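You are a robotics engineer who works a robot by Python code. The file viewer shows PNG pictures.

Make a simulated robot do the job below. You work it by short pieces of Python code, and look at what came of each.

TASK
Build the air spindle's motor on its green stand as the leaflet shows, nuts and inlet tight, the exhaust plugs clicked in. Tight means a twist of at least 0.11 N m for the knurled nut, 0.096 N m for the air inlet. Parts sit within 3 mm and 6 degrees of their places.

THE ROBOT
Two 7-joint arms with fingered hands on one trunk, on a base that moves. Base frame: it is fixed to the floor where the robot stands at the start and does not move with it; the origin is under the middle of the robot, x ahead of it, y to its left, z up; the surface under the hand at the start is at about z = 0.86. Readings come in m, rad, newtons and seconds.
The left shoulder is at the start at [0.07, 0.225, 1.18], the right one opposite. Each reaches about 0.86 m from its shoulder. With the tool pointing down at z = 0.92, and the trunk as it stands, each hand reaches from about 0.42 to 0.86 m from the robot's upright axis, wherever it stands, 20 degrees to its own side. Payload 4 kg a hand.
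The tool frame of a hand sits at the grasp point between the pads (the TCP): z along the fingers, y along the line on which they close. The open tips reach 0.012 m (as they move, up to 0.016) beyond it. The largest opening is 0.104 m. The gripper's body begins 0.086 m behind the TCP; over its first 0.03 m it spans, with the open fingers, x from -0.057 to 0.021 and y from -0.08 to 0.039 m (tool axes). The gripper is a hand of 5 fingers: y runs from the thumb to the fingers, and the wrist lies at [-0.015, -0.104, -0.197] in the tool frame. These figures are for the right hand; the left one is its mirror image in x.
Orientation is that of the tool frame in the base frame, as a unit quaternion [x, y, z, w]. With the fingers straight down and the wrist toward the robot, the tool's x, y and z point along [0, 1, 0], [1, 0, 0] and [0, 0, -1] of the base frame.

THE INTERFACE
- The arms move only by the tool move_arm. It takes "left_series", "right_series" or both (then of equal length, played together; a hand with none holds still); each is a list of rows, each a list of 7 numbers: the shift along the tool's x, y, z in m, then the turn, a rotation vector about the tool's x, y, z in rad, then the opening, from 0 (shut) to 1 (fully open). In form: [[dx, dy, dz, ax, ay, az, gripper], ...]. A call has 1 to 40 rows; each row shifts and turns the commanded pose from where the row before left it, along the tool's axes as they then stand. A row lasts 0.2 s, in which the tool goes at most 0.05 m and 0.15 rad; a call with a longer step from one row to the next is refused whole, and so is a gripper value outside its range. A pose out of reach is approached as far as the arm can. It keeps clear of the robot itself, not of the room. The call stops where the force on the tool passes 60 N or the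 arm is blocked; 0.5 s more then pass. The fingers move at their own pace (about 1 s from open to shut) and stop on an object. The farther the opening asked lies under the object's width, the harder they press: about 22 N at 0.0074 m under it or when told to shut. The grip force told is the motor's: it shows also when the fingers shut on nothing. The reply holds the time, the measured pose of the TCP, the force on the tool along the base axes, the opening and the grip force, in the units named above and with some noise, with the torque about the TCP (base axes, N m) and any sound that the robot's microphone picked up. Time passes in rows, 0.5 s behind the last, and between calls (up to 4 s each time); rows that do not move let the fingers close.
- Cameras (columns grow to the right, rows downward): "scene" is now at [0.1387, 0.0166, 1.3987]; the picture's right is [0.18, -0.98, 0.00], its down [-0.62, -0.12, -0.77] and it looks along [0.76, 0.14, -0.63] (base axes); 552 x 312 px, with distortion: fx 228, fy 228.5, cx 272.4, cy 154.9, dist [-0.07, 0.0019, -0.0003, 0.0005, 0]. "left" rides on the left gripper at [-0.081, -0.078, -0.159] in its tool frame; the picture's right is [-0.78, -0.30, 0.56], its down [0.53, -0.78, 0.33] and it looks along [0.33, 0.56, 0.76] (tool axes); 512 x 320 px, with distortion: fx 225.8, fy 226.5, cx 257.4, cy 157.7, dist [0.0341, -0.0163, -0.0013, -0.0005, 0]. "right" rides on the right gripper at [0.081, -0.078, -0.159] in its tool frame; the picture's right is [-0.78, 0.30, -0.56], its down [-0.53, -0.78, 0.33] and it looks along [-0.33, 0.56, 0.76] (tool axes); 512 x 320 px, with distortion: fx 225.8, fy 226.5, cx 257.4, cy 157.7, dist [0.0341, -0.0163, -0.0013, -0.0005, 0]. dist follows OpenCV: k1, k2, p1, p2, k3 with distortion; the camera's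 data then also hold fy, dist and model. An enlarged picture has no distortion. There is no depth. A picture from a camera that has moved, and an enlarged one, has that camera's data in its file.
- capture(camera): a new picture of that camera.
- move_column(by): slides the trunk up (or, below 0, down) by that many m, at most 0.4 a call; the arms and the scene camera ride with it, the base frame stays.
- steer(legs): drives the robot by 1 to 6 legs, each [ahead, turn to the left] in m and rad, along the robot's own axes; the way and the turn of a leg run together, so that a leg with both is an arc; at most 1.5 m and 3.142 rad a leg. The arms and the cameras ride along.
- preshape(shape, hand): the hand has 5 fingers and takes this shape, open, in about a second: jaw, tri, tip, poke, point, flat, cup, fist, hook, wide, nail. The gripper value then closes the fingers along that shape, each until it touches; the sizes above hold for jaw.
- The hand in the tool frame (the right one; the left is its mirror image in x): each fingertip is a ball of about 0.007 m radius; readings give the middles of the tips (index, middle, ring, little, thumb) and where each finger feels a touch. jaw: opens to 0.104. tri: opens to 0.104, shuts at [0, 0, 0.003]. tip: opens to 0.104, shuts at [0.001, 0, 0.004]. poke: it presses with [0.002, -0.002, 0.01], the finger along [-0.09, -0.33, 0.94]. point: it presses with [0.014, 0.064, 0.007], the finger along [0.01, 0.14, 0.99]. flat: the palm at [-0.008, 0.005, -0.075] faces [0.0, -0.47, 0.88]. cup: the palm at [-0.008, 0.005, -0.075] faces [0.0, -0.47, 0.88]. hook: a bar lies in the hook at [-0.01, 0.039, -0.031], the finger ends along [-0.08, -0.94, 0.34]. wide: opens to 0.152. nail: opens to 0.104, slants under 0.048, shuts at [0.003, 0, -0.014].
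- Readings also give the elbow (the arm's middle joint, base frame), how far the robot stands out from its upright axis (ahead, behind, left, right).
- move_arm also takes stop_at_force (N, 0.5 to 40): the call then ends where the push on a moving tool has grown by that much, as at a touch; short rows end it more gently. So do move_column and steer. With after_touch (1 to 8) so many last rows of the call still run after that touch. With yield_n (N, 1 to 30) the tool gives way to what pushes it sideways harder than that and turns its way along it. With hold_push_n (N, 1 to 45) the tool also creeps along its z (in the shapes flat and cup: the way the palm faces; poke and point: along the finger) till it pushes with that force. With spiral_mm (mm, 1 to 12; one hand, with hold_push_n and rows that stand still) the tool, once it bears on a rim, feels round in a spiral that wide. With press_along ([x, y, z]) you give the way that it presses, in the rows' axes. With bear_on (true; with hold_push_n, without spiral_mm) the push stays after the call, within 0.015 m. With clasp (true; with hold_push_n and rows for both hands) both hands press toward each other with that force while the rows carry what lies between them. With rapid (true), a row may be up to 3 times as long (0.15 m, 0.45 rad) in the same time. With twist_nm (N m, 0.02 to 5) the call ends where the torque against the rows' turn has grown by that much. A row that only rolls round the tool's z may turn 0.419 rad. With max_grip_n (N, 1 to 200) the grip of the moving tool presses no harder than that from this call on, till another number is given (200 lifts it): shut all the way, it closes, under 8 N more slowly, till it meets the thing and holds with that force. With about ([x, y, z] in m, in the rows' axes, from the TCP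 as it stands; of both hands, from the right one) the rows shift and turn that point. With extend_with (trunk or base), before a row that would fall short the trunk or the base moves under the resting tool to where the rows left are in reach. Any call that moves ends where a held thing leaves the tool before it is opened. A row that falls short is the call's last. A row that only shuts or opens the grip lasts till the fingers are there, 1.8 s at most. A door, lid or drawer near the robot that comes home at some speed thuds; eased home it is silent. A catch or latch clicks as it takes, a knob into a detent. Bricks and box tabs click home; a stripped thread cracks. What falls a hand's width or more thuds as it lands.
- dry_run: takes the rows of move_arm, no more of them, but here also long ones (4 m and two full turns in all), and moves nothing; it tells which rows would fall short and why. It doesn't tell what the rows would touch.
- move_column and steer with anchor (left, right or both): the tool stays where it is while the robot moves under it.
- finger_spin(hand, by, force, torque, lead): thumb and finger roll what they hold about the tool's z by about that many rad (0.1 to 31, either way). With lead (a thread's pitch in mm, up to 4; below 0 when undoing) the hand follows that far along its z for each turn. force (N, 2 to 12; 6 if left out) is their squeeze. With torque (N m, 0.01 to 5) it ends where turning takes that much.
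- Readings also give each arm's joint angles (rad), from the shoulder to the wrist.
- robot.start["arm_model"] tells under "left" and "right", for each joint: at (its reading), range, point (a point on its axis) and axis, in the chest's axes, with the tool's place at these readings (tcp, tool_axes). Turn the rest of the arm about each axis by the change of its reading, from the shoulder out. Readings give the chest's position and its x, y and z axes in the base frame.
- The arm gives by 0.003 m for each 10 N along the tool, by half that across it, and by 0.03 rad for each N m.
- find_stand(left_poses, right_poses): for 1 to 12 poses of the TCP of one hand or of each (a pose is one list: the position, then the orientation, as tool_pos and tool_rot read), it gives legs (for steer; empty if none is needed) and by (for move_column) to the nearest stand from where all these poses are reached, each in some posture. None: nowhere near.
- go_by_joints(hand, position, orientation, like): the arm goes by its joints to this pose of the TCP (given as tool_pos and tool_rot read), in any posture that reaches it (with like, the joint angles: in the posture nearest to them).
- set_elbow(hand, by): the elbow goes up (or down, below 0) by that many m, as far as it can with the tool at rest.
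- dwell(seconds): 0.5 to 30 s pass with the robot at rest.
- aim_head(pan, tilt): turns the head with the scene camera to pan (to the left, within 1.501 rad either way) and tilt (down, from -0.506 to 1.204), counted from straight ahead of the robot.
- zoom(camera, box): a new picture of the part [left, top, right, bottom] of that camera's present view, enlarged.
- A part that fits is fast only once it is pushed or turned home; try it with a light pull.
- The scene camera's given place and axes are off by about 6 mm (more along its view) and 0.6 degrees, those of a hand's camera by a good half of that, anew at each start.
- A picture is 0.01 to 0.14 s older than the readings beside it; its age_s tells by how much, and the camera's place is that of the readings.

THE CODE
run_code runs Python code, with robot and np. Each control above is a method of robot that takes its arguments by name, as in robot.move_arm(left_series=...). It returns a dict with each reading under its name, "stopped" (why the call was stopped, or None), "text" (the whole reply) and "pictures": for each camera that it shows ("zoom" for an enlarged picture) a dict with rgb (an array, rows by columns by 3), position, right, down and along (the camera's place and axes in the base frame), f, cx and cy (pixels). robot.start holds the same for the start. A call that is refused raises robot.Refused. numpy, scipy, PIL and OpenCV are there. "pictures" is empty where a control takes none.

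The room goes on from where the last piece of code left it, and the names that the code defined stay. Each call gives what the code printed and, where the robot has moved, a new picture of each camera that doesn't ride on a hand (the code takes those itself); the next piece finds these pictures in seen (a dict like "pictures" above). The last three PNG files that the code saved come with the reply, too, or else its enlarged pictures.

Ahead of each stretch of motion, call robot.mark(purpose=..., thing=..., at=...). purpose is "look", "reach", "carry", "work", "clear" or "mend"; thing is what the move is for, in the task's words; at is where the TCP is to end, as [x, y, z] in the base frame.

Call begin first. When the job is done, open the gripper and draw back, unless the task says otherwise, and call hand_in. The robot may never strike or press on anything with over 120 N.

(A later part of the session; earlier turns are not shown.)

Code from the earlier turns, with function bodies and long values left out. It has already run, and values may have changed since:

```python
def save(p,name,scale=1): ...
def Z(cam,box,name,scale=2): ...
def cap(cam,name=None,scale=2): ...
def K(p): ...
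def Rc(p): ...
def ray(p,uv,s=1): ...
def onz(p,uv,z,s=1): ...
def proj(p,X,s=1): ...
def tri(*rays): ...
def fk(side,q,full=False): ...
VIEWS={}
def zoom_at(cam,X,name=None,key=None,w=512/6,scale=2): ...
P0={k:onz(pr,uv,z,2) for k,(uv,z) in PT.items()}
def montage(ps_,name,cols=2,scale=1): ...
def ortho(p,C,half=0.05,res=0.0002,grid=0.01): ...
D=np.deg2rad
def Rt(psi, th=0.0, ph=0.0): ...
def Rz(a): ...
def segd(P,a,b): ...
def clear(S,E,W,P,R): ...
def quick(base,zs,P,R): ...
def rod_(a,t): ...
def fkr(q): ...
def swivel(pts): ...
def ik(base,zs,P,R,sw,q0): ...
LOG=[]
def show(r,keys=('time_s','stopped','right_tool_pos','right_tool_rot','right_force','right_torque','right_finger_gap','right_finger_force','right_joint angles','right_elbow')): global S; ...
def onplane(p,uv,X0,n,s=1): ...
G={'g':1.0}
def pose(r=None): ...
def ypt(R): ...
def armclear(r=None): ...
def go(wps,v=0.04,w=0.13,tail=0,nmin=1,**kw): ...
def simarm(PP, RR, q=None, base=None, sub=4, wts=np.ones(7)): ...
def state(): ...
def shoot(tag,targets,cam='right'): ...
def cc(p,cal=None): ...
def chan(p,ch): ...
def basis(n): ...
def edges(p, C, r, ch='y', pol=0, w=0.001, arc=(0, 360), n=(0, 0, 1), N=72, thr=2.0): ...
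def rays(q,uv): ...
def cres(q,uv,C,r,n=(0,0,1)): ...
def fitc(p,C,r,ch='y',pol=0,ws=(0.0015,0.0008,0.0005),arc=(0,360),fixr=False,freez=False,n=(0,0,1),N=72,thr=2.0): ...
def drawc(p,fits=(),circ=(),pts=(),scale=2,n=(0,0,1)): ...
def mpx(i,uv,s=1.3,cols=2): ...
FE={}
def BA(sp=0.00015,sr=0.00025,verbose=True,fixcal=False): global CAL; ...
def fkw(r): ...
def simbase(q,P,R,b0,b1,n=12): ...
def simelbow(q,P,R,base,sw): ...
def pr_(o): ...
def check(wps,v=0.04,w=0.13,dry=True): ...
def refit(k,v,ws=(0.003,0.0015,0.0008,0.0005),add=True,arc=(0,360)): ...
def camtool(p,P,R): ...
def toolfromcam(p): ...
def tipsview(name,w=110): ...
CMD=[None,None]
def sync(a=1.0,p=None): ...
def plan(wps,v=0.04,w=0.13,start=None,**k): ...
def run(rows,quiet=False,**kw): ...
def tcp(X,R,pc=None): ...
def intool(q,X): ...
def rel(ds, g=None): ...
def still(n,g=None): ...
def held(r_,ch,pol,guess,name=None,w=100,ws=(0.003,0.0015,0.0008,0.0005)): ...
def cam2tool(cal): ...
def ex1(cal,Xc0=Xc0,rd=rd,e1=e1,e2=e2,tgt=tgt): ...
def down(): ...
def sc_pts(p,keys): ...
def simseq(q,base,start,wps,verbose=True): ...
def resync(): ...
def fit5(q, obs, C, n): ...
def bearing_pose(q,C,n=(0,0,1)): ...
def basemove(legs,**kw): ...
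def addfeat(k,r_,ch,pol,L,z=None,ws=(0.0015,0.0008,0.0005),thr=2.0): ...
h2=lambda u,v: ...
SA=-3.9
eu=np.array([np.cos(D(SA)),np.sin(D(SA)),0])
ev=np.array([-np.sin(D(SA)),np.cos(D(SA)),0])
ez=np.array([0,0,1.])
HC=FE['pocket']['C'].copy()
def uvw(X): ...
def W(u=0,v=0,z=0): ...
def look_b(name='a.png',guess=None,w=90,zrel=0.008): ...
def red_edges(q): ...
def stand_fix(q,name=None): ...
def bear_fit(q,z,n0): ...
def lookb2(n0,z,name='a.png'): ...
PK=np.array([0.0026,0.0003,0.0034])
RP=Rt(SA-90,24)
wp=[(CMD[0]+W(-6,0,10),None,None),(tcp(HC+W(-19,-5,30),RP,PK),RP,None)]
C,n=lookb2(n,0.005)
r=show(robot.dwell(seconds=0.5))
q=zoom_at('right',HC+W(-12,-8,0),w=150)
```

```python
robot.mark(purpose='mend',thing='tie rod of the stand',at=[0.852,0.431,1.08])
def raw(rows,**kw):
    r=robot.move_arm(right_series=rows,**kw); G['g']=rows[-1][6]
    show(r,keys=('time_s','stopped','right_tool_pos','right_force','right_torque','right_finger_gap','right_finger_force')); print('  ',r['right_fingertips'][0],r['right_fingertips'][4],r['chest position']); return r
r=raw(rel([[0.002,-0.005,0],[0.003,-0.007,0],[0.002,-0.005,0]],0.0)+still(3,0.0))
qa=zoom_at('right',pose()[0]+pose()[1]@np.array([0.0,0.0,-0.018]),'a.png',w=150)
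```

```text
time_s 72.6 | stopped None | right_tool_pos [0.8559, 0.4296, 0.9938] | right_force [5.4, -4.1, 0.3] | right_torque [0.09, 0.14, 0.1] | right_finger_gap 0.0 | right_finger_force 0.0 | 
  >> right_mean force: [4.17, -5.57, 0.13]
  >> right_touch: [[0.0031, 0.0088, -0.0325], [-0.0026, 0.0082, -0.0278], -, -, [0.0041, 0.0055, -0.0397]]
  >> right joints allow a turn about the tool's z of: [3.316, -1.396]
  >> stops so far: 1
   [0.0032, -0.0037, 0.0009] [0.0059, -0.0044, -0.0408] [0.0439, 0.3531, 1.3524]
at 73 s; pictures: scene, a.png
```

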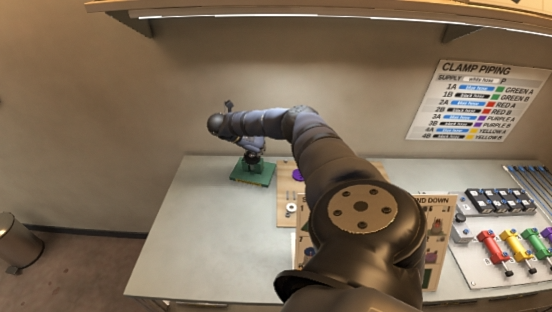

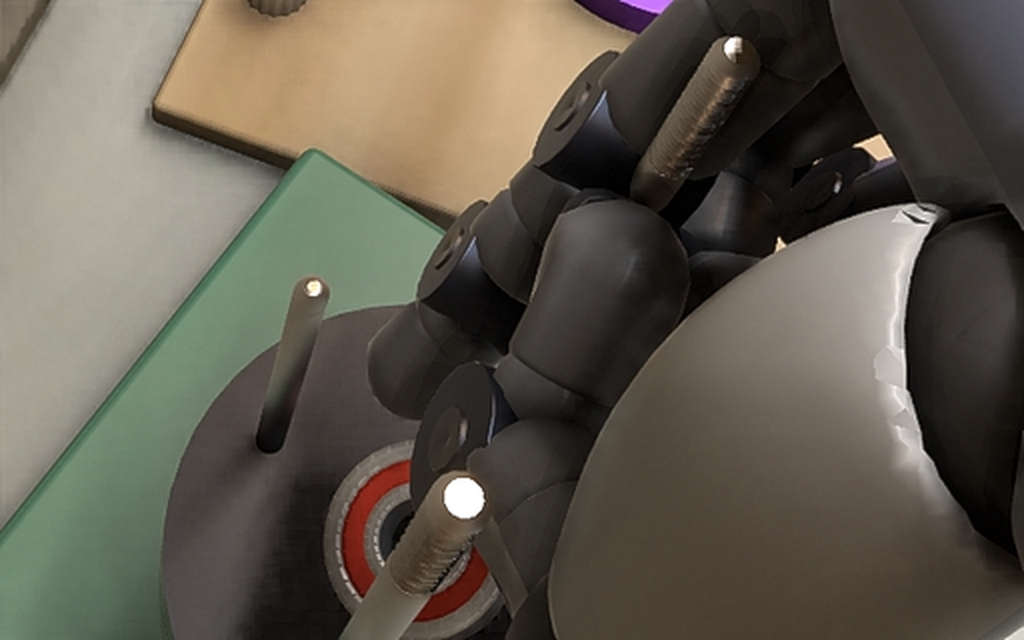

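```python
r=raw(rel([[0.0015,-0.0015,0.001],[0.0005,-0.0005,0.003]]+[[0,0,0.004]]*4,0.0)+still(3,0.0),stop_at_force=14)
qa=zoom_at('right',pose()[0]+pose()[1]@np.array([0.0,0.0,-0.018]),'a.png',w=150)
```

```text
time_s 74.1 | stopped stopped in row 5 (right hand): the force on the tool changed by as much as was asked; the commanded pose now lies on the row's line, as far along as the tool got | right_tool_pos [0.8564, 0.4308, 0.9986] | right_force [2.8, 0.9, -1.5] | right_torque [-0.1, 0.16, 0.01] | right_finger_gap 0.0 | right_finger_force 0.1 | 
  >> right_touch: [[0.0033, 0.011, -0.0323], [-0.0044, 0.0087, -0.0278], -, -, [0.0029, 0.007, -0.0415]]
  >> right joints allow a turn about the tool's z of: [3.316, -1.396]
  >> stops so far: 1
  >> stopped in row 5 (right hand): the force on the tool changed by as much as was asked; the commanded pose now lies on the row's line, as far along as the tool got
   [0.003, -0.0048, 0.0002] [0.0056, -0.0022, -0.0415] [0.0441, 0.3544, 1.3517]
at 74 s; pictures: scene, a.png
```

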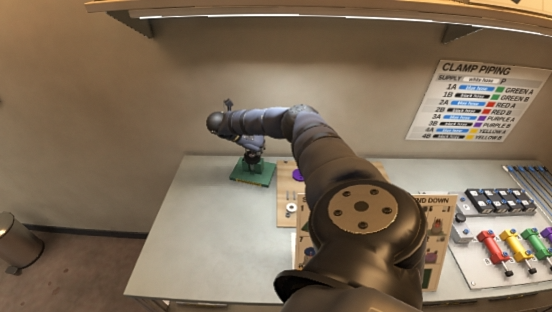

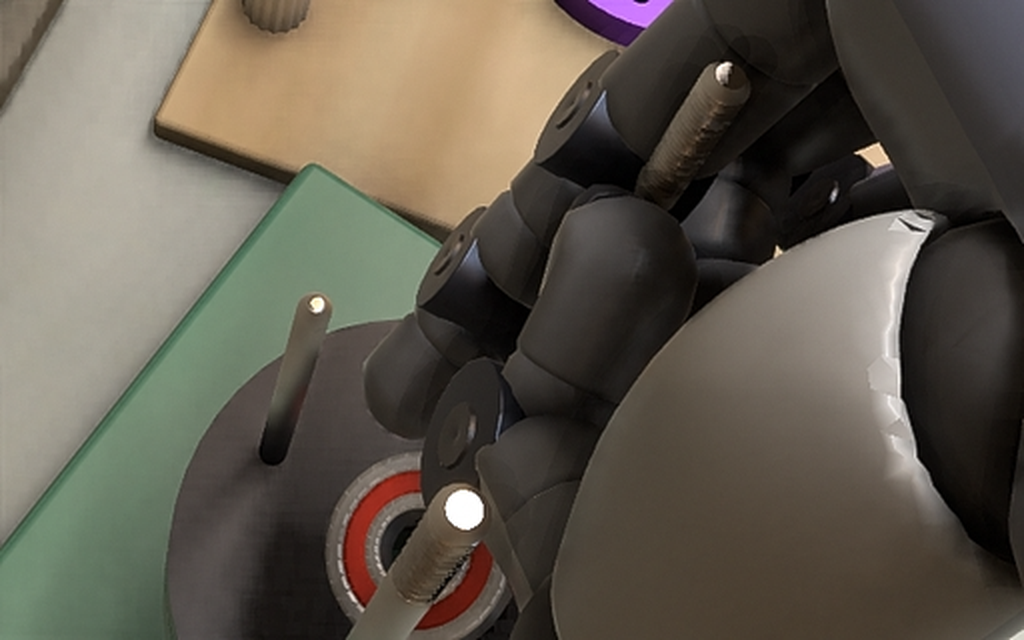

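```python
r=raw(rel([[0.0003,0,0.002]]*8,0.0)+still(2,0.0),stop_at_force=21)
qa=zoom_at('right',pose()[0]+pose()[1]@np.array([0.0,0.0,-0.018]),'a.png',w=150)
zs4=zoom_at('scene',HC+[-0.02,0,-0.04],'b.png',w=92)
```

```text
time_s 76.5 | stopped stopped in row 9 (right hand): the force on the tool changed by as much as was asked; the commanded pose now lies on the row's line, as far along as the tool got | right_tool_pos [0.8566, 0.4304, 1.0046] | right_force [-0.3, 0.6, -3.3] | right_torque [-0.15, 0.07, -0.03] | right_finger_gap 0.0 | right_finger_force 0.0 | 
  >> right_touch: [[0.0037, 0.0099, -0.0358], [-0.0043, 0.0077, -0.0278], -, -, [0.0031, 0.0063, -0.0405]]
  >> right joints allow a turn about the tool's z of: [3.316, -1.396]
  >> stops so far: 1
  >> stopped in row 9 (right hand): the force on the tool changed by as much as was asked; the commanded pose now lies on the row's line, as far along as the tool got
   [0.0016, 0.0016, 0.0032] [0.0069, -0.0032, -0.0409] [0.0436, 0.3546, 1.3518]
at 76 s; pictures: scene, a.png, b.png
```

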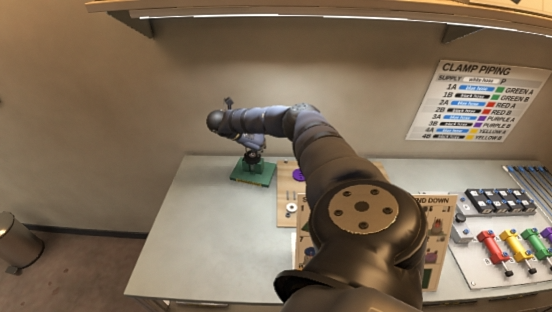

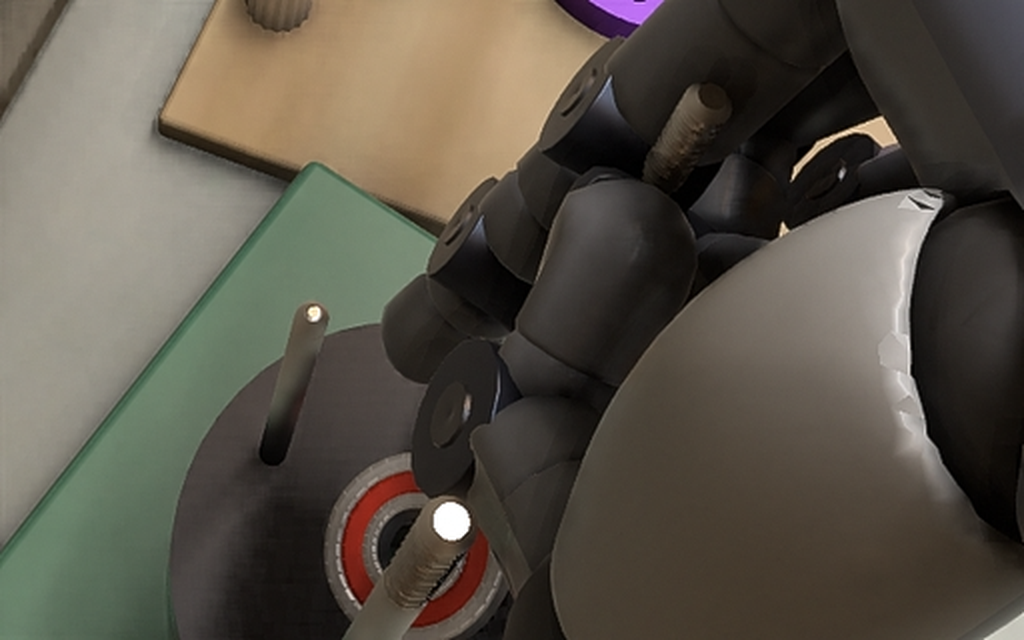

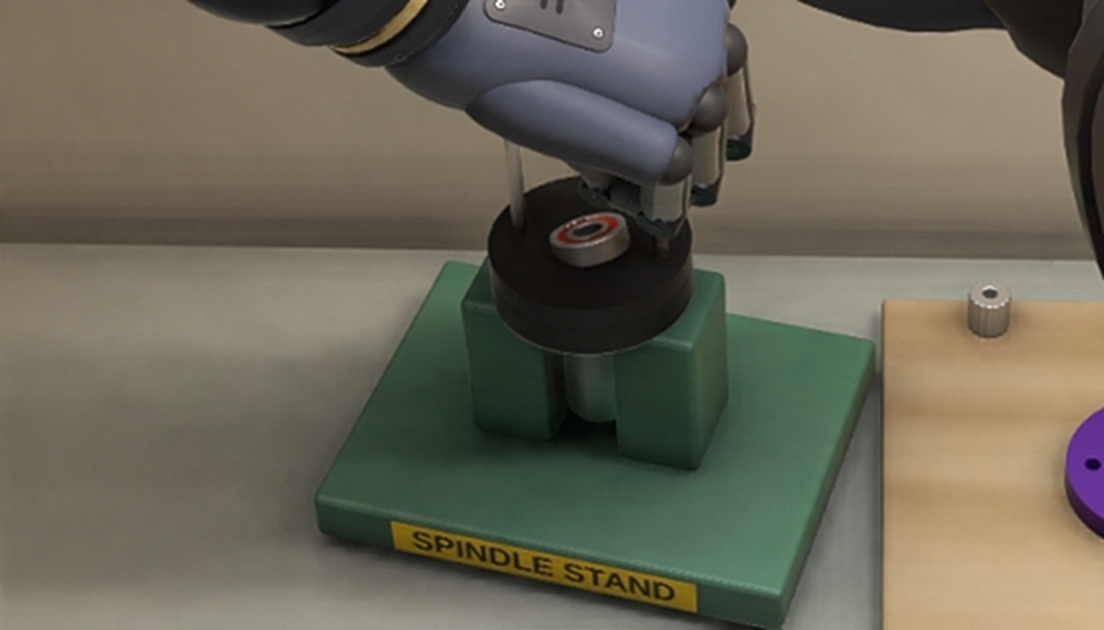

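```python
r=raw(still(3,0.104),max_grip_n=1)
qa=zoom_at('right',pose()[0]+pose()[1]@np.array([0.0,0.0,-0.028]),'a.png',w=110)
print(r['right_fingertips'])
```

```text
time_s 82.0 | stopped None | right_tool_pos [0.8568, 0.4307, 1.0043] | right_force [1.9, 3.1, -2.6] | right_torque [-0.16, 0.1, -0.06] | right_finger_gap 0.0 | right_finger_force 0.1 | 
  >> right_mean force: [1.44, 2.43, -1.85]
  >> right_touch: [[0.0042, 0.0114, -0.0372], [-0.0038, 0.0085, -0.0296], -, -, [0.0039, 0.007, -0.041]]
  >> right joints allow a turn about the tool's z of: [3.316, -1.396]
  >> stops so far: 1
   [0.0016, 0.0016, 0.0032] [0.006, -0.0031, -0.0412] [0.0437, 0.3549, 1.3516]
[[0.0016, 0.0016, 0.0032], [-0.0079, -0.0035, -0.0485], [-0.0257, -0.0066, -0.0548], [-0.0372, -0.0093, -0.0625], [0.006, -0.0031, -0.0412]]
at 82 s; pictures: scene, a.png
```

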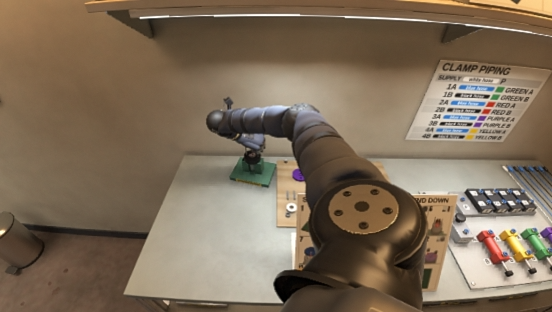

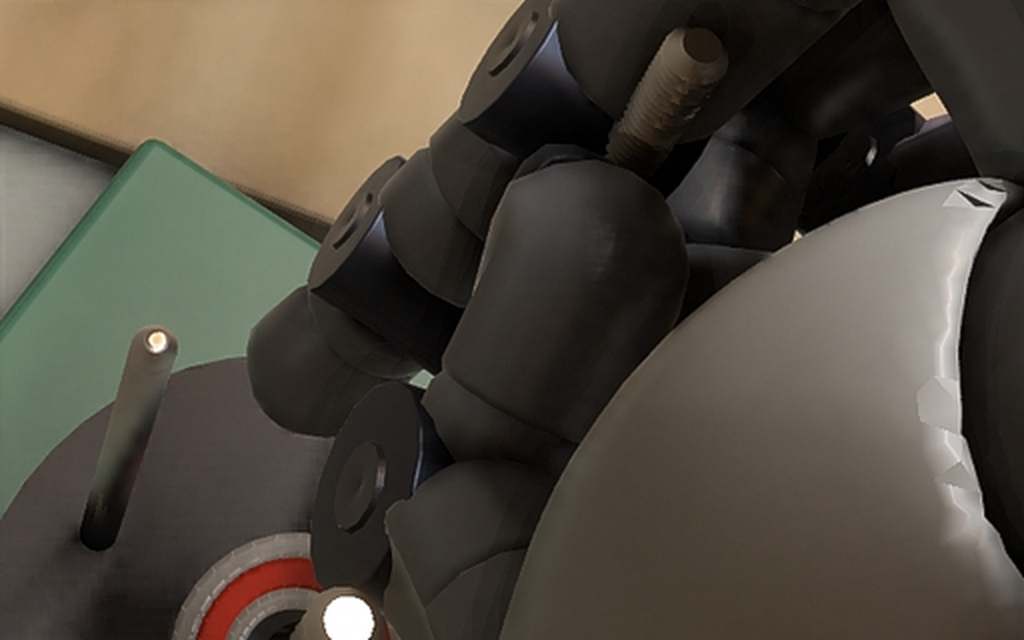

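```python
zs4=zoom_at('scene',HC+[-0.02,0,-0.04],w=92)
r=raw(rel([[0.0003,0.0005,0.002]]+[[0,0,0.002]]*6,0.104)+still(3,0.104),stop_at_force=32)
qa=zoom_at('right',pose()[0]+pose()[1]@np.array([0.0,0.0,-0.018]),'a.png',w=150)
zs5=zoom_at('scene',HC+[-0.02,0,-0.04],'b.png',w=92)
```

```text
time_s 84.2 | stopped None | right_tool_pos [0.8557, 0.4304, 1.0124] | right_force [-1.5, 2.0, -16.5] | right_torque [-0.04, -0.2, -0.05] | right_finger_gap 0.0 | right_finger_force 0.0 | 
  >> right_mean force: [-2.06, 1.68, -16.06]
  >> right_touch: [[0.0042, 0.0113, -0.0366], [-0.0044, 0.0093, -0.0284], -, -, [0.0039, 0.0075, -0.0411]]
  >> right joints allow a turn about the tool's z of: [3.316, -1.571]
  >> stops so far: 1
   [0.0025, 0.0004, 0.0026] [0.006, -0.0031, -0.0412] [0.045, 0.354, 1.3508]
at 84 s; pictures: scene, a.png, b.png
```

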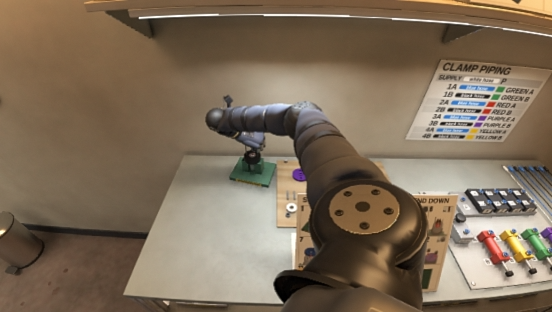

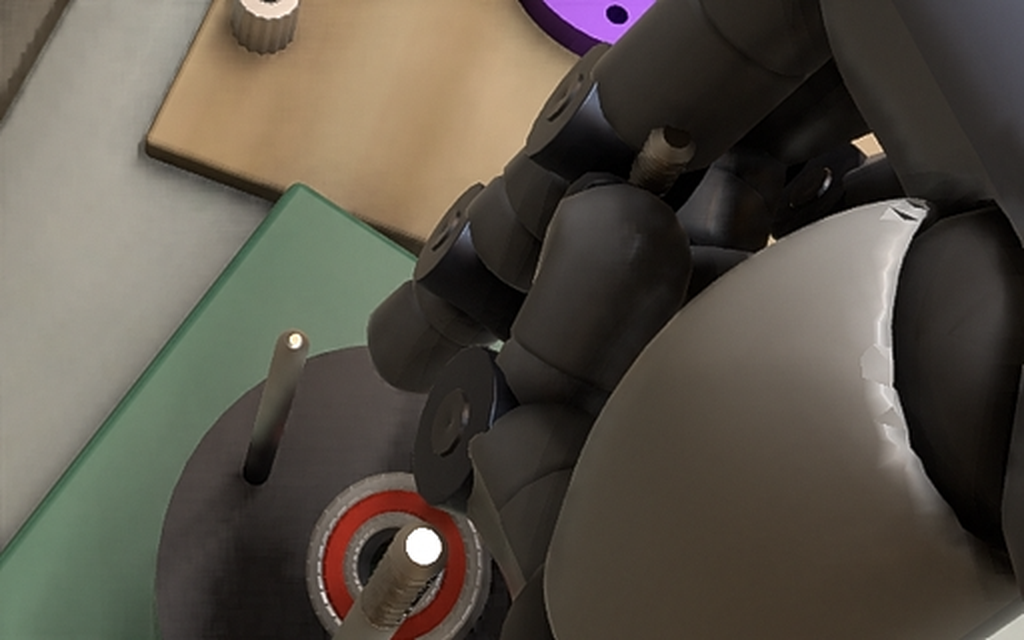

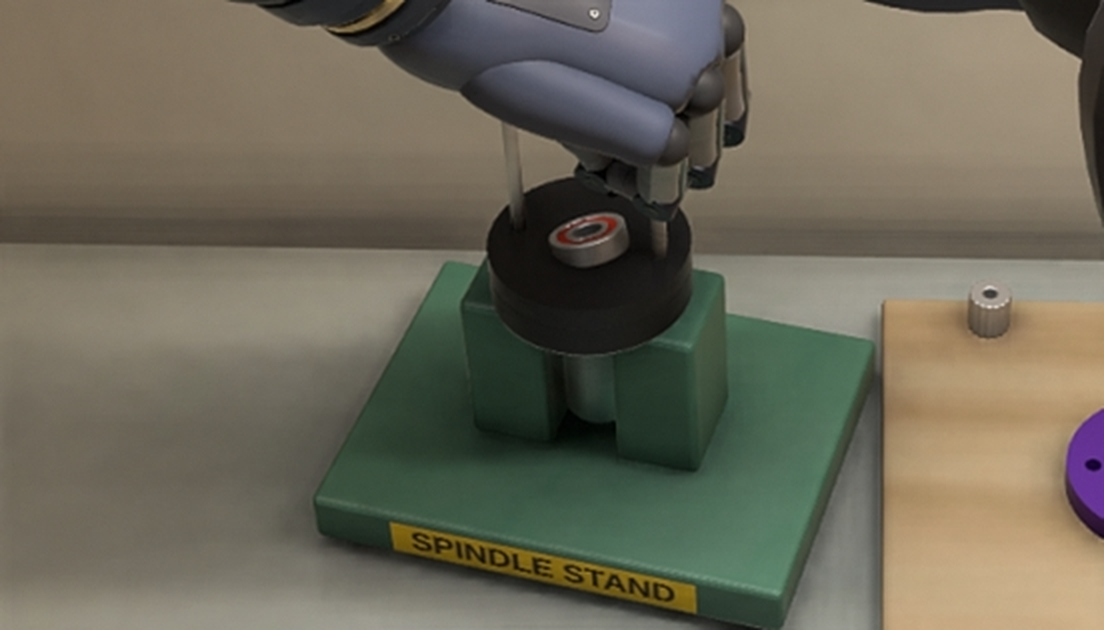

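```python
r=raw(rel([[0,0,0.003]]*10+[[0,0,0.004]]*2,0.104)+still(2,0.104),stop_at_force=32)
qa=zoom_at('right',pose()[0]+pose()[1]@np.array([0.0,0.0,0.02]),'a.png',w=170)
zs5=zoom_at('scene',HC+[-0.02,0,0.02],'b.png',w=92)
```

```text
time_s 87.2 | stopped None | right_tool_pos [0.8559, 0.4284, 1.0575] | right_force [-0.9, -0.1, -1.1] | right_torque [-0.03, 0.02, 0.01] | right_finger_gap 0.0 | right_finger_force 0.1 | 
  >> right_mean force: [0.14, -0.35, 0.16]
  >> right joints allow a turn about the tool's z of: [3.316, -1.745]
  >> stops so far: 1
   [0.0018, -0.0004, 0.0027] [0.006, -0.0031, -0.0412] [0.0423, 0.3536, 1.3519]
at 87 s; pictures: scene, a.png, b.png
```

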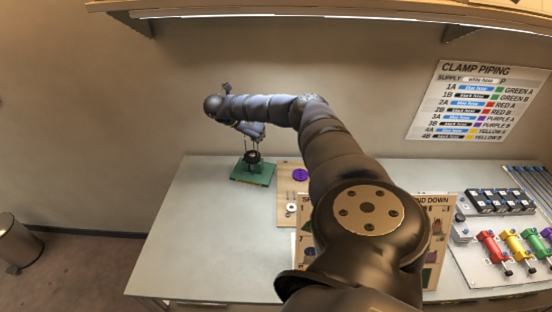

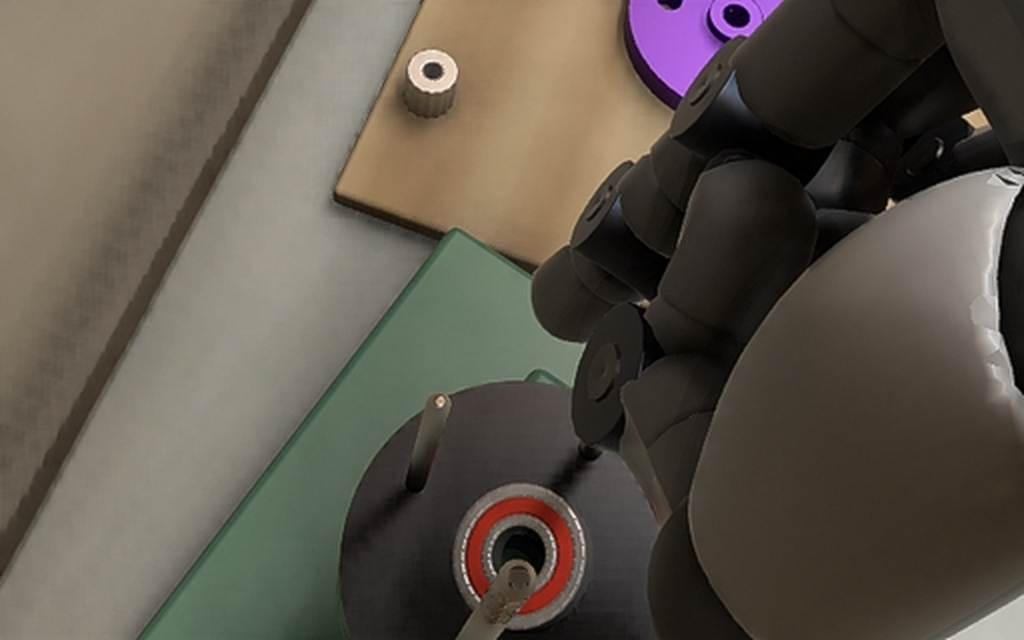

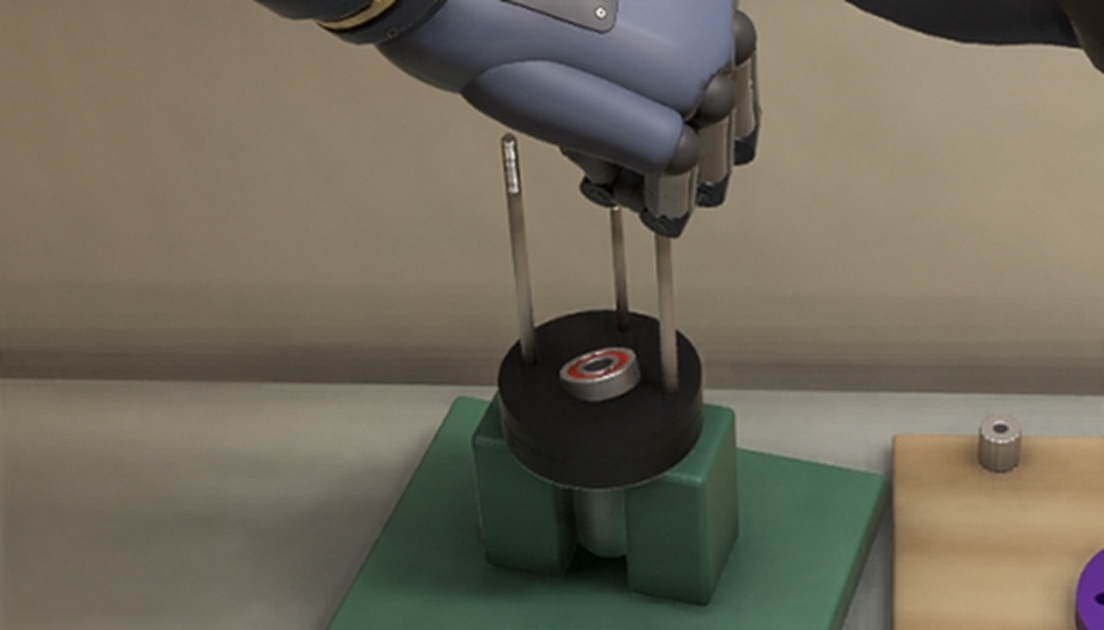

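```python
resync()
# rod and pin heights from the earlier view
def online(q,uv,X0):
    o,d=ray(cc(q),uv); X,e=tri((o,d),(np.array(X0,float),ez)); return X,e[0]*2000
c8=np.array([0.8705,0.4534,0.9633])
for k,i,uv,off in [('8_rodL',0,(334,242),0.025*ev),('8_rodR',1,(990,249),-0.025*ev),('8_pin',2,(377,565),0.025*eu)]:
    X,e=online(VIEWS[k],mpx(i,uv),c8+off); print(k,(X-c8)*1e3,e)
q=zoom_at('right',[0.8505,0.444,0.9646],w=130); VIEWS['10_h']=q
fh=fitc(q,[0.8505,0.444,0.9646],FE['housing']['r'],'y',0,ws=(0.003,0.0015,0.0006),fixr=True,N=180); print(fh['C'],fh['n'],fh['rms'])
save({'rgb':drawc(q,[fh])},'a.png')
qb=zoom_at('right',fh['C']+0.004*ez); C,n,e=bear_fit(qb,0.969,ez+0.4*eu+0.1*ev); print((C-fh['C'])*1e3,n,e,np.rad2deg(np.arccos(n[2])),np.rad2deg(np.arctan2(n[1],n[0])))
save({'rgb':drawc(qb,circ=[(C,FE['b2']['r'],n)])},'b.png')
```

```text
8_rodL [ 1.5441 24.9856 95.2582] 0.32446899961753284
8_rodR [ -1.6975 -24.9426  95.0675] 0.005802773463168027
8_pin [24.8408 -1.7127 52.6905] 0.20403351492218075
[0.8502 0.4452 0.9646] 118 0.2782577441228884
[1.0666 0.9111 5.2286] [0.317  0.209  0.9251] 0.1286809533863198 22.318699056207286 33.399851236258364
at 87 s; pictures: a.png, b.png
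```

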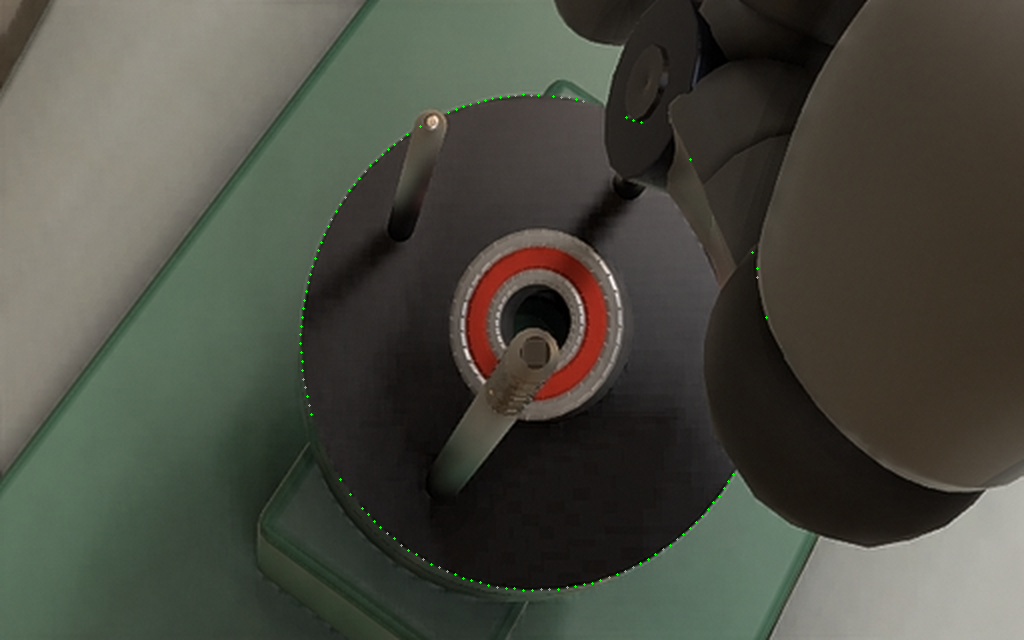

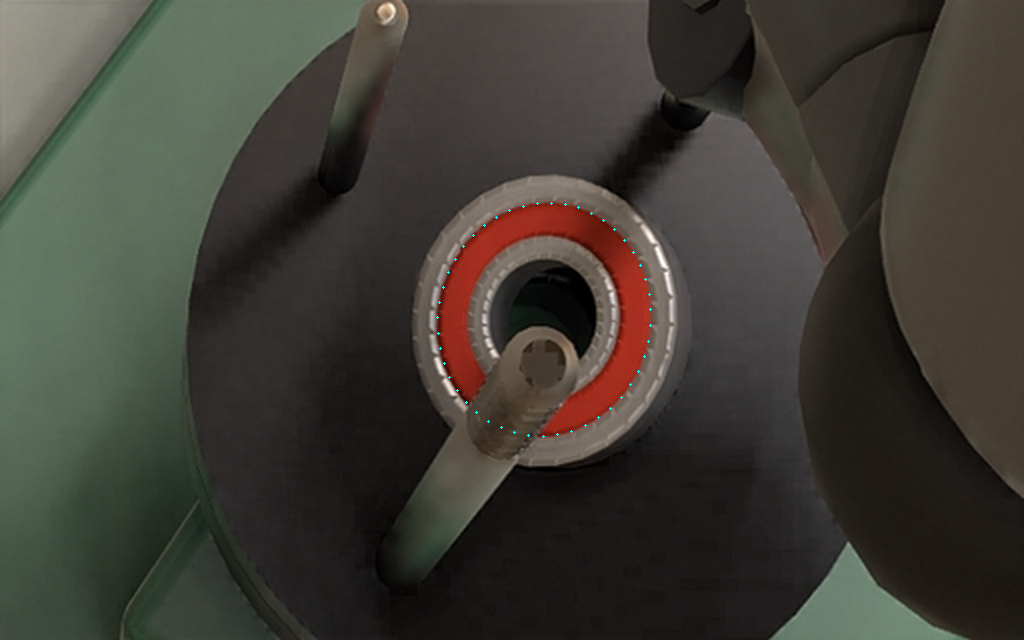

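```python
def setstand(C,a):
    global HC,SA,eu,ev
    HC=np.array(C,float); SA=a; eu=np.array([np.cos(D(a)),np.sin(D(a)),0]); ev=np.array([-np.sin(D(a)),np.cos(D(a)),0])
v_=cc(VIEWS['10_h']); a=onz(v_,(430,121),fh['C'][2]+0.0527,2)-fh['C']; b=onz(v_,(536,351),fh['C'][2]+0.0951,2)-fh['C']
print(a,np.rad2deg(np.arctan2(a[1],a[0])),b,np.rad2deg(np.arctan2(b[1],b[0]))-90)
setstand(fh['C'],(np.rad2deg(np.arctan2(a[1],a[0]))+np.rad2deg(np.arctan2(b[1],b[0]))-90)/2); print(HC,SA)
PK=np.array([0.002,-0.0002,0.003]); RP=Rt(SA-90,32)
hi=-(n-ez*n[2]); hi=hi-n*(hi@n); hi/=np.linalg.norm(hi)
BALL=C+0.012*hi+0.007*n; print(uvw(BALL-HC)*1e3)
robot.mark(purpose='mend',thing='bearing',at=[float(x) for x in tcp(BALL,RP,PK)])
wp=[(CMD[0]+[0,0,0.018],None,None),(tcp(HC+W(-30,-6,112),RP,PK),RP,None),(tcp(HC+W(-34,-5,45),RP,PK),RP,None),(tcp(BALL+W(-12,0,9),RP,PK),RP,None)]
check(wp,v=0.025,w=0.08)
r=go(wp,v=0.025,w=0.08,tail=1)
def lookb3(n0,z,name='a.png'):
    q=zoom_at('right',HC,w=130); fh=stand_fix(q); save({'rgb':drawc(q,[fh])},name); q=zoom_at('right',HC+0.004*ez)
    Pq,Rq=toolfromcam(q); tip=Pq+Rq@PK; print('stand',fh['C'],fh['n'],'tip',uvw(tip-fh['C'])*1e3,S['right_fingertips'][0])
    C,n,e=bear_fit(q,HC[2]+z,n0); print('bearing',uvw(C-fh['C'])*1e3,uvw(n),round(e,2),'tilt',round(np.rad2deg(np.arccos(n[2])),1))
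    save({'rgb':drawc(q,circ=[(C,FE['b2']['r'],n),(tip,0.007,tip-cc(q)['position'])])},'b.png'); return C,n,tip
C,n,tip=lookb3(n,0.005)
```

```text
[ 0.0239 -0.0078  0.0527] -18.039115508937595 [0.0073 0.0235 0.0951] -17.25862749510121
[0.8502 0.4452 0.9646] -17.648871502019404
[-4.5674 -5.3742 16.2613]
rows 9 min clr 0.092 max err 0.0000 max elbow z 1.31
   q [ 1.17  0.86 -1.53  0.88 -2.21  1.79  0.01] sw 8 clr 0.092 err 0.0000 elbow [0.58 0.34 1.26]
   dry: every row is in reach
time_s 89.5 | stopped None | right_tool_pos [0.8295, 0.4451, 0.9899] | right_force [0.8, -0.4, 0.8] | right_torque [0.0, 0.04, 0.0] | right_finger_gap 0.0 | right_finger_force 0.0 | right_joint angles [1.166, 0.855, -1.522, 0.885, -2.208, 1.789, 0.012] | 
  >> right joints allow a turn about the tool's z of: [2.793, -1.745]
  >> stops so far: 1
  meas-cmd mm [-0.  -0.8 -1.4] deg [-0.02  0.05 -0.19] ypt [-107.84, 31.96, -0.04] swivel,clear (7.4, 0.091)
stand [0.8503 0.4435 0.9646] 116 tip [-17.9505  -6.0766  24.1544] [0.0018, -0.0004, 0.0027]
bearing [0.6814 1.1162 4.2636] [0.2372 0.2898 0.9272] 0.17 tilt 22.0
at 90 s; pictures: scene, a.png, b.png
```

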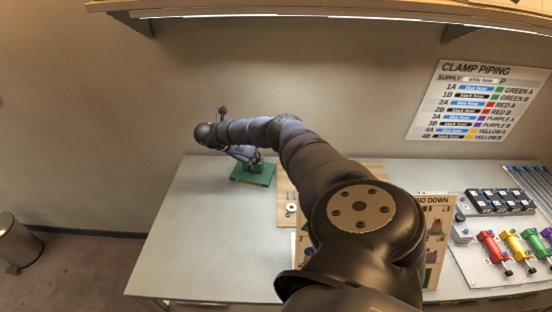

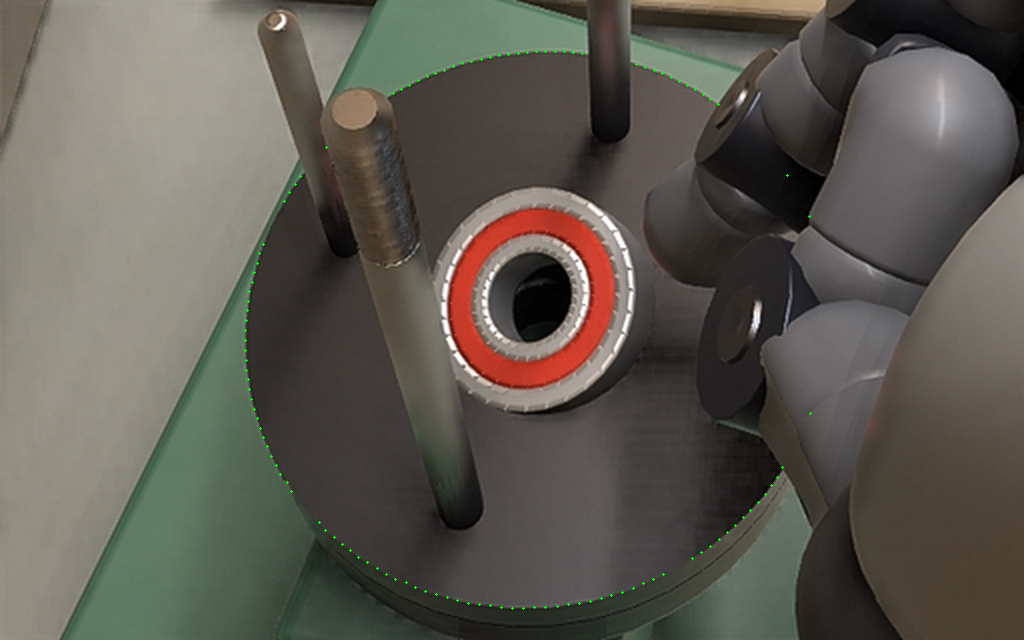

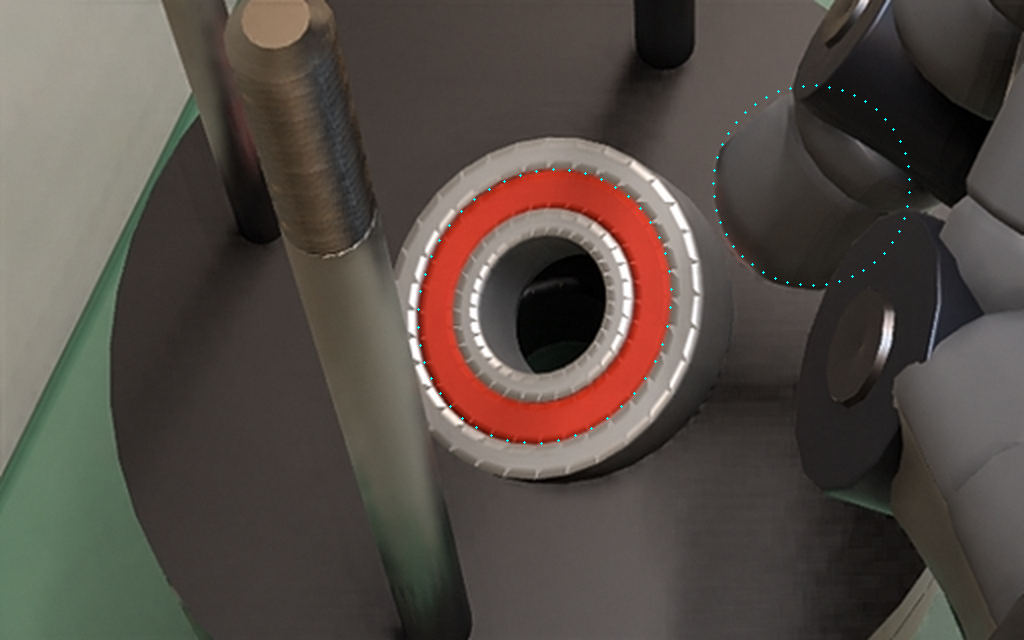

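```python
hi=-(n-ez*n[2]); hi=hi-n*(hi@n); hi/=np.linalg.norm(hi)
BALL=C+0.012*hi+0.007*n; d=BALL+0.003*ez-tip; print(uvw(d)*1e3)
r=run(rel([d*[0.4,0.4,0.1],d*[0.4,0.4,0.3],d*[0.2,0.2,0.6]]),stop_at_force=4)
pa=-(n+ez); pa/=np.linalg.norm(pa)
r=run(still(10),hold_push_n=3,press_along=[float(x) for x in CMD[1].T@pa],max_grip_n=200)
try: C,n,tip=lookb3(ez+(n-ez)*0.5,0.003)
except Exception as ex: print(ex)
```

```text
[13.2443  0.611  -5.9065]
time_s 90.6 | stopped None | right_tool_pos [0.8429, 0.4421, 0.9851] | right_force [-0.4, 0.8, 0.2] | right_torque [-0.02, -0.01, -0.04] | right_finger_gap 0.0 | right_finger_force 0.0 | right_joint angles [1.166, 0.824, -1.527, 0.784, -2.217, 1.744, -0.04] | 
  >> right joints allow a turn about the tool's z of: [2.793, -1.745]
  >> stops so far: 1
  meas-cmd mm [ 0.6 -0.1  0.2] deg [-0.12  0.05 -0.15] ypt [-107.87, 31.98, -0.15] swivel,clear (8.1, 0.09)
time_s 92.9 | stopped None | right_tool_pos [0.8408, 0.443, 0.9836] | right_force [1.5, 1.6, 5.1] | right_torque [0.0, 0.0, 0.05] | right_finger_gap 0.0 | right_finger_force 0.1 | right_joint angles [1.161, 0.82, -1.527, 0.782, -2.217, 1.738, -0.037] | 
  >> right_mean force: [0.79, 0.38, 2.42]
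  >> right_touch: [[-0.003, 0.0017, 0.0097], -, -, -, -]
  >> right joints allow a turn about the tool's z of: [2.793, -1.745]
  >> stops so far: 1
  meas-cmd mm [-1.5  0.8 -1.3] deg [ 0.07 -0.13 -0.1 ] ypt [-107.82, 32.08, 0.09] swivel,clear (8.1, 0.089)
stand [0.8507 0.4435 0.9646] 101 tip [-4.3393 -5.2601 17.0717] [0.002, 0.0, 0.0027]
bearing [-11.2343  51.3817 122.463 ] [ 0.6343 -0.6057  0.4805] 1.07 tilt 61.3
at 93 s; pictures: scene, a.png, b.png
```

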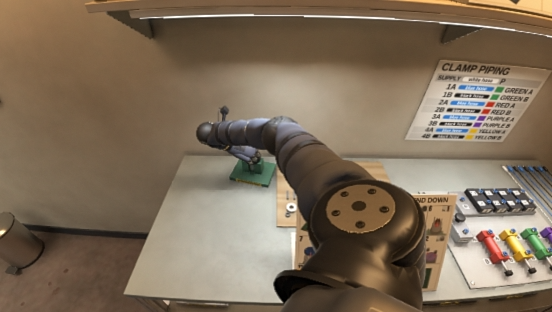

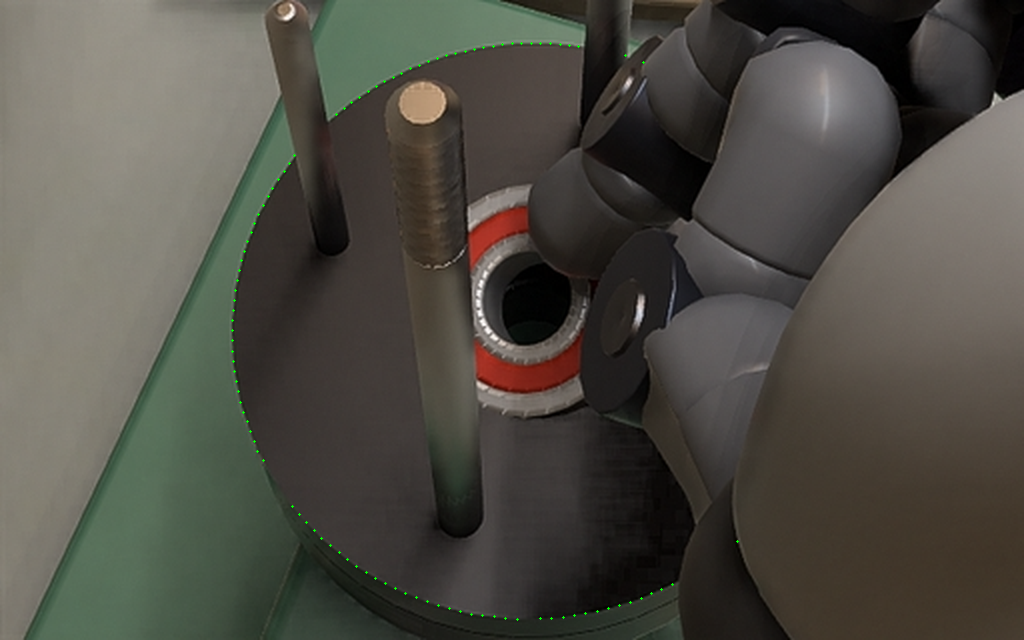

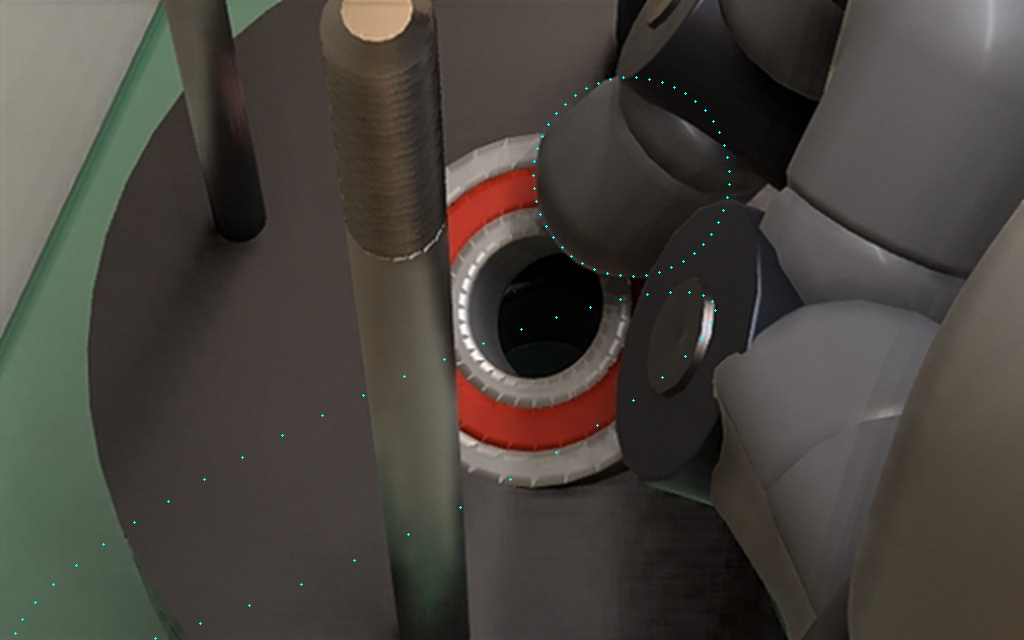

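```python
hh=hi*[1,1,0]; hh/=np.linalg.norm(hh)
def bear_fit2(q,C,n):
    C,n,e=bearing_pose(q,C,n); C,n,e=bearing_pose(q,C,n); return C,n,e
def lookb4(guesses):
    q=zoom_at('right',HC,w=130); fh=stand_fix(q); q=zoom_at('right',HC+0.004*ez)
    Pq,Rq=toolfromcam(q); tip=Pq+Rq@PK; print('stand',fh['C'],fh['n'],'tip',uvw(tip-fh['C'])*1e3)
    best=None
    for dC,n0 in guesses:
        try:
            C,n,e=bear_fit2(q,fh['C']+dC,n0/np.linalg.norm(n0)); print('  bearing',uvw(C-fh['C'])*1e3,uvw(n),round(e,2),'tilt',round(np.rad2deg(np.arccos(n[2])),1))
            if best is None or e<best[2]: best=(C,n,e)
        except Exception as ex: print(ex)
    save({'rgb':drawc(q,circ=[(best[0],FE['b2']['r'],best[1])])},'a.png'); return best
n22=0.2372*eu+0.2898*ev+0.9272*ez
r=run(rel([hh*0.0005]*6)+still(3),hold_push_n=3,press_along=down())
GS=[(W(0.7,1.1,4.3),n22),(W(0,0,5),n22+ez),(W(-1,-1,8),ez),(W(0,0,0),ez)]
b=lookb4(GS)
```

```text
time_s 95.0 | stopped None | right_tool_pos [0.8388, 0.4395, 0.9815] | right_force [-0.5, -0.8, 2.2] | right_torque [-0.01, -0.03, -0.02] | right_finger_gap 0.0 | right_finger_force 0.0 | right_joint angles [1.155, 0.831, -1.527, 0.806, -2.213, 1.745, -0.024] | 
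  >> right_mean force: [-0.06, -0.11, 0.43]
  >> right_touch: [[-0.0012, 0.0007, 0.0082], -, -, -, -]
  >> right joints allow a turn about the tool's z of: [2.793, -1.745]
  >> stops so far: 1
  meas-cmd mm [-1.  -1.1 -2.1] deg [-0.01  0.03 -0.12] ypt [-107.84, 31.96, -0.04] swivel,clear (8.3, 0.087)
stand [0.8502 0.4438 0.9646] 104 tip [-6.8861 -7.9439 16.2212]
  bearing [0.3849 1.2431 4.3223] [0.1975 0.3045 0.9318] 0.37 tilt 21.3
  bearing [0.3849 1.2431 4.3223] [0.1975 0.3045 0.9318] 0.37 tilt 21.3
  bearing [ 2.2645 -4.8561 -8.7891] [ 0.0165 -0.0627  0.9979] 1.02 tilt 3.7
  bearing [0.3849 1.2431 4.3223] [0.1975 0.3045 0.9318] 0.37 tilt 21.3
at 95 s; pictures: scene, a.png
```

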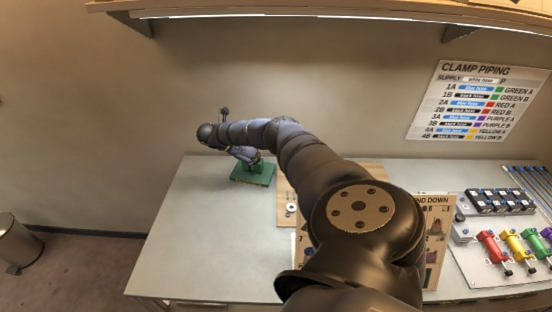

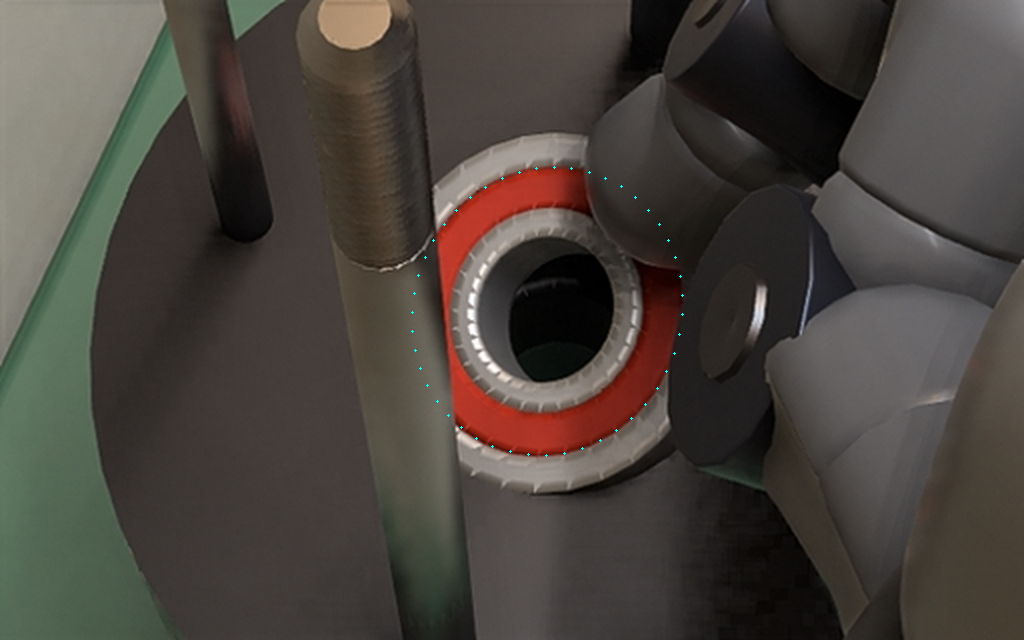

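```python
r=run(rel([-hh*0.0006+W(0,0,-0.5)]+[W(0,0,-0.8)+hh*0.0001]*11),stop_at_force=12)
b=lookb4(GS)
```

```text
time_s 97.8 | stopped stopped in row 11 (right hand): the force on the tool changed by as much as was asked; the commanded pose now lies on the row's line, as far along as the tool got | right_tool_pos [0.8391, 0.4413, 0.9818] | right_force [-2.7, 1.2, 6.8] | right_torque [0.0, -0.01, 0.01] | right_finger_gap 0.0 | right_finger_force 0.0 | right_joint angles [1.155, 0.827, -1.527, 0.799, -2.217, 1.742, -0.019] | 
  >> right_touch: [[-0.0001, 0.0007, 0.0074], -, -, -, -]
  >> right joints allow a turn about the tool's z of: [2.793, -1.745]
  >> stops so far: 1
  >> stopped in row 11 (right hand): the force on the tool changed by as much as was asked; the commanded pose now lies on the row's line, as far along as the tool got
  meas-cmd mm [-0.3  1.   9.6] deg [ 0.02 -0.37 -0.47] ypt [-108.18, 32.33, 0.12] swivel,clear (8.3, 0.087)
stand [0.85   0.4441 0.9646] 103 tip [-6.4523 -6.4953 15.964 ]
  bearing [0.6742 1.0455 3.666 ] [0.1954 0.2969 0.9347] 0.28 tilt 20.8
  bearing [0.6742 1.0455 3.666 ] [0.1954 0.2969 0.9347] 0.28 tilt 20.8
  bearing [  2.5733  -5.4739 -10.4454] [-0.0567 -0.0537  0.9969] 0.88 tilt 4.5
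  bearing [0.6742 1.0455 3.666 ] [0.1954 0.2969 0.9347] 0.28 tilt 20.8
at 98 s; pictures: scene, a.png
```

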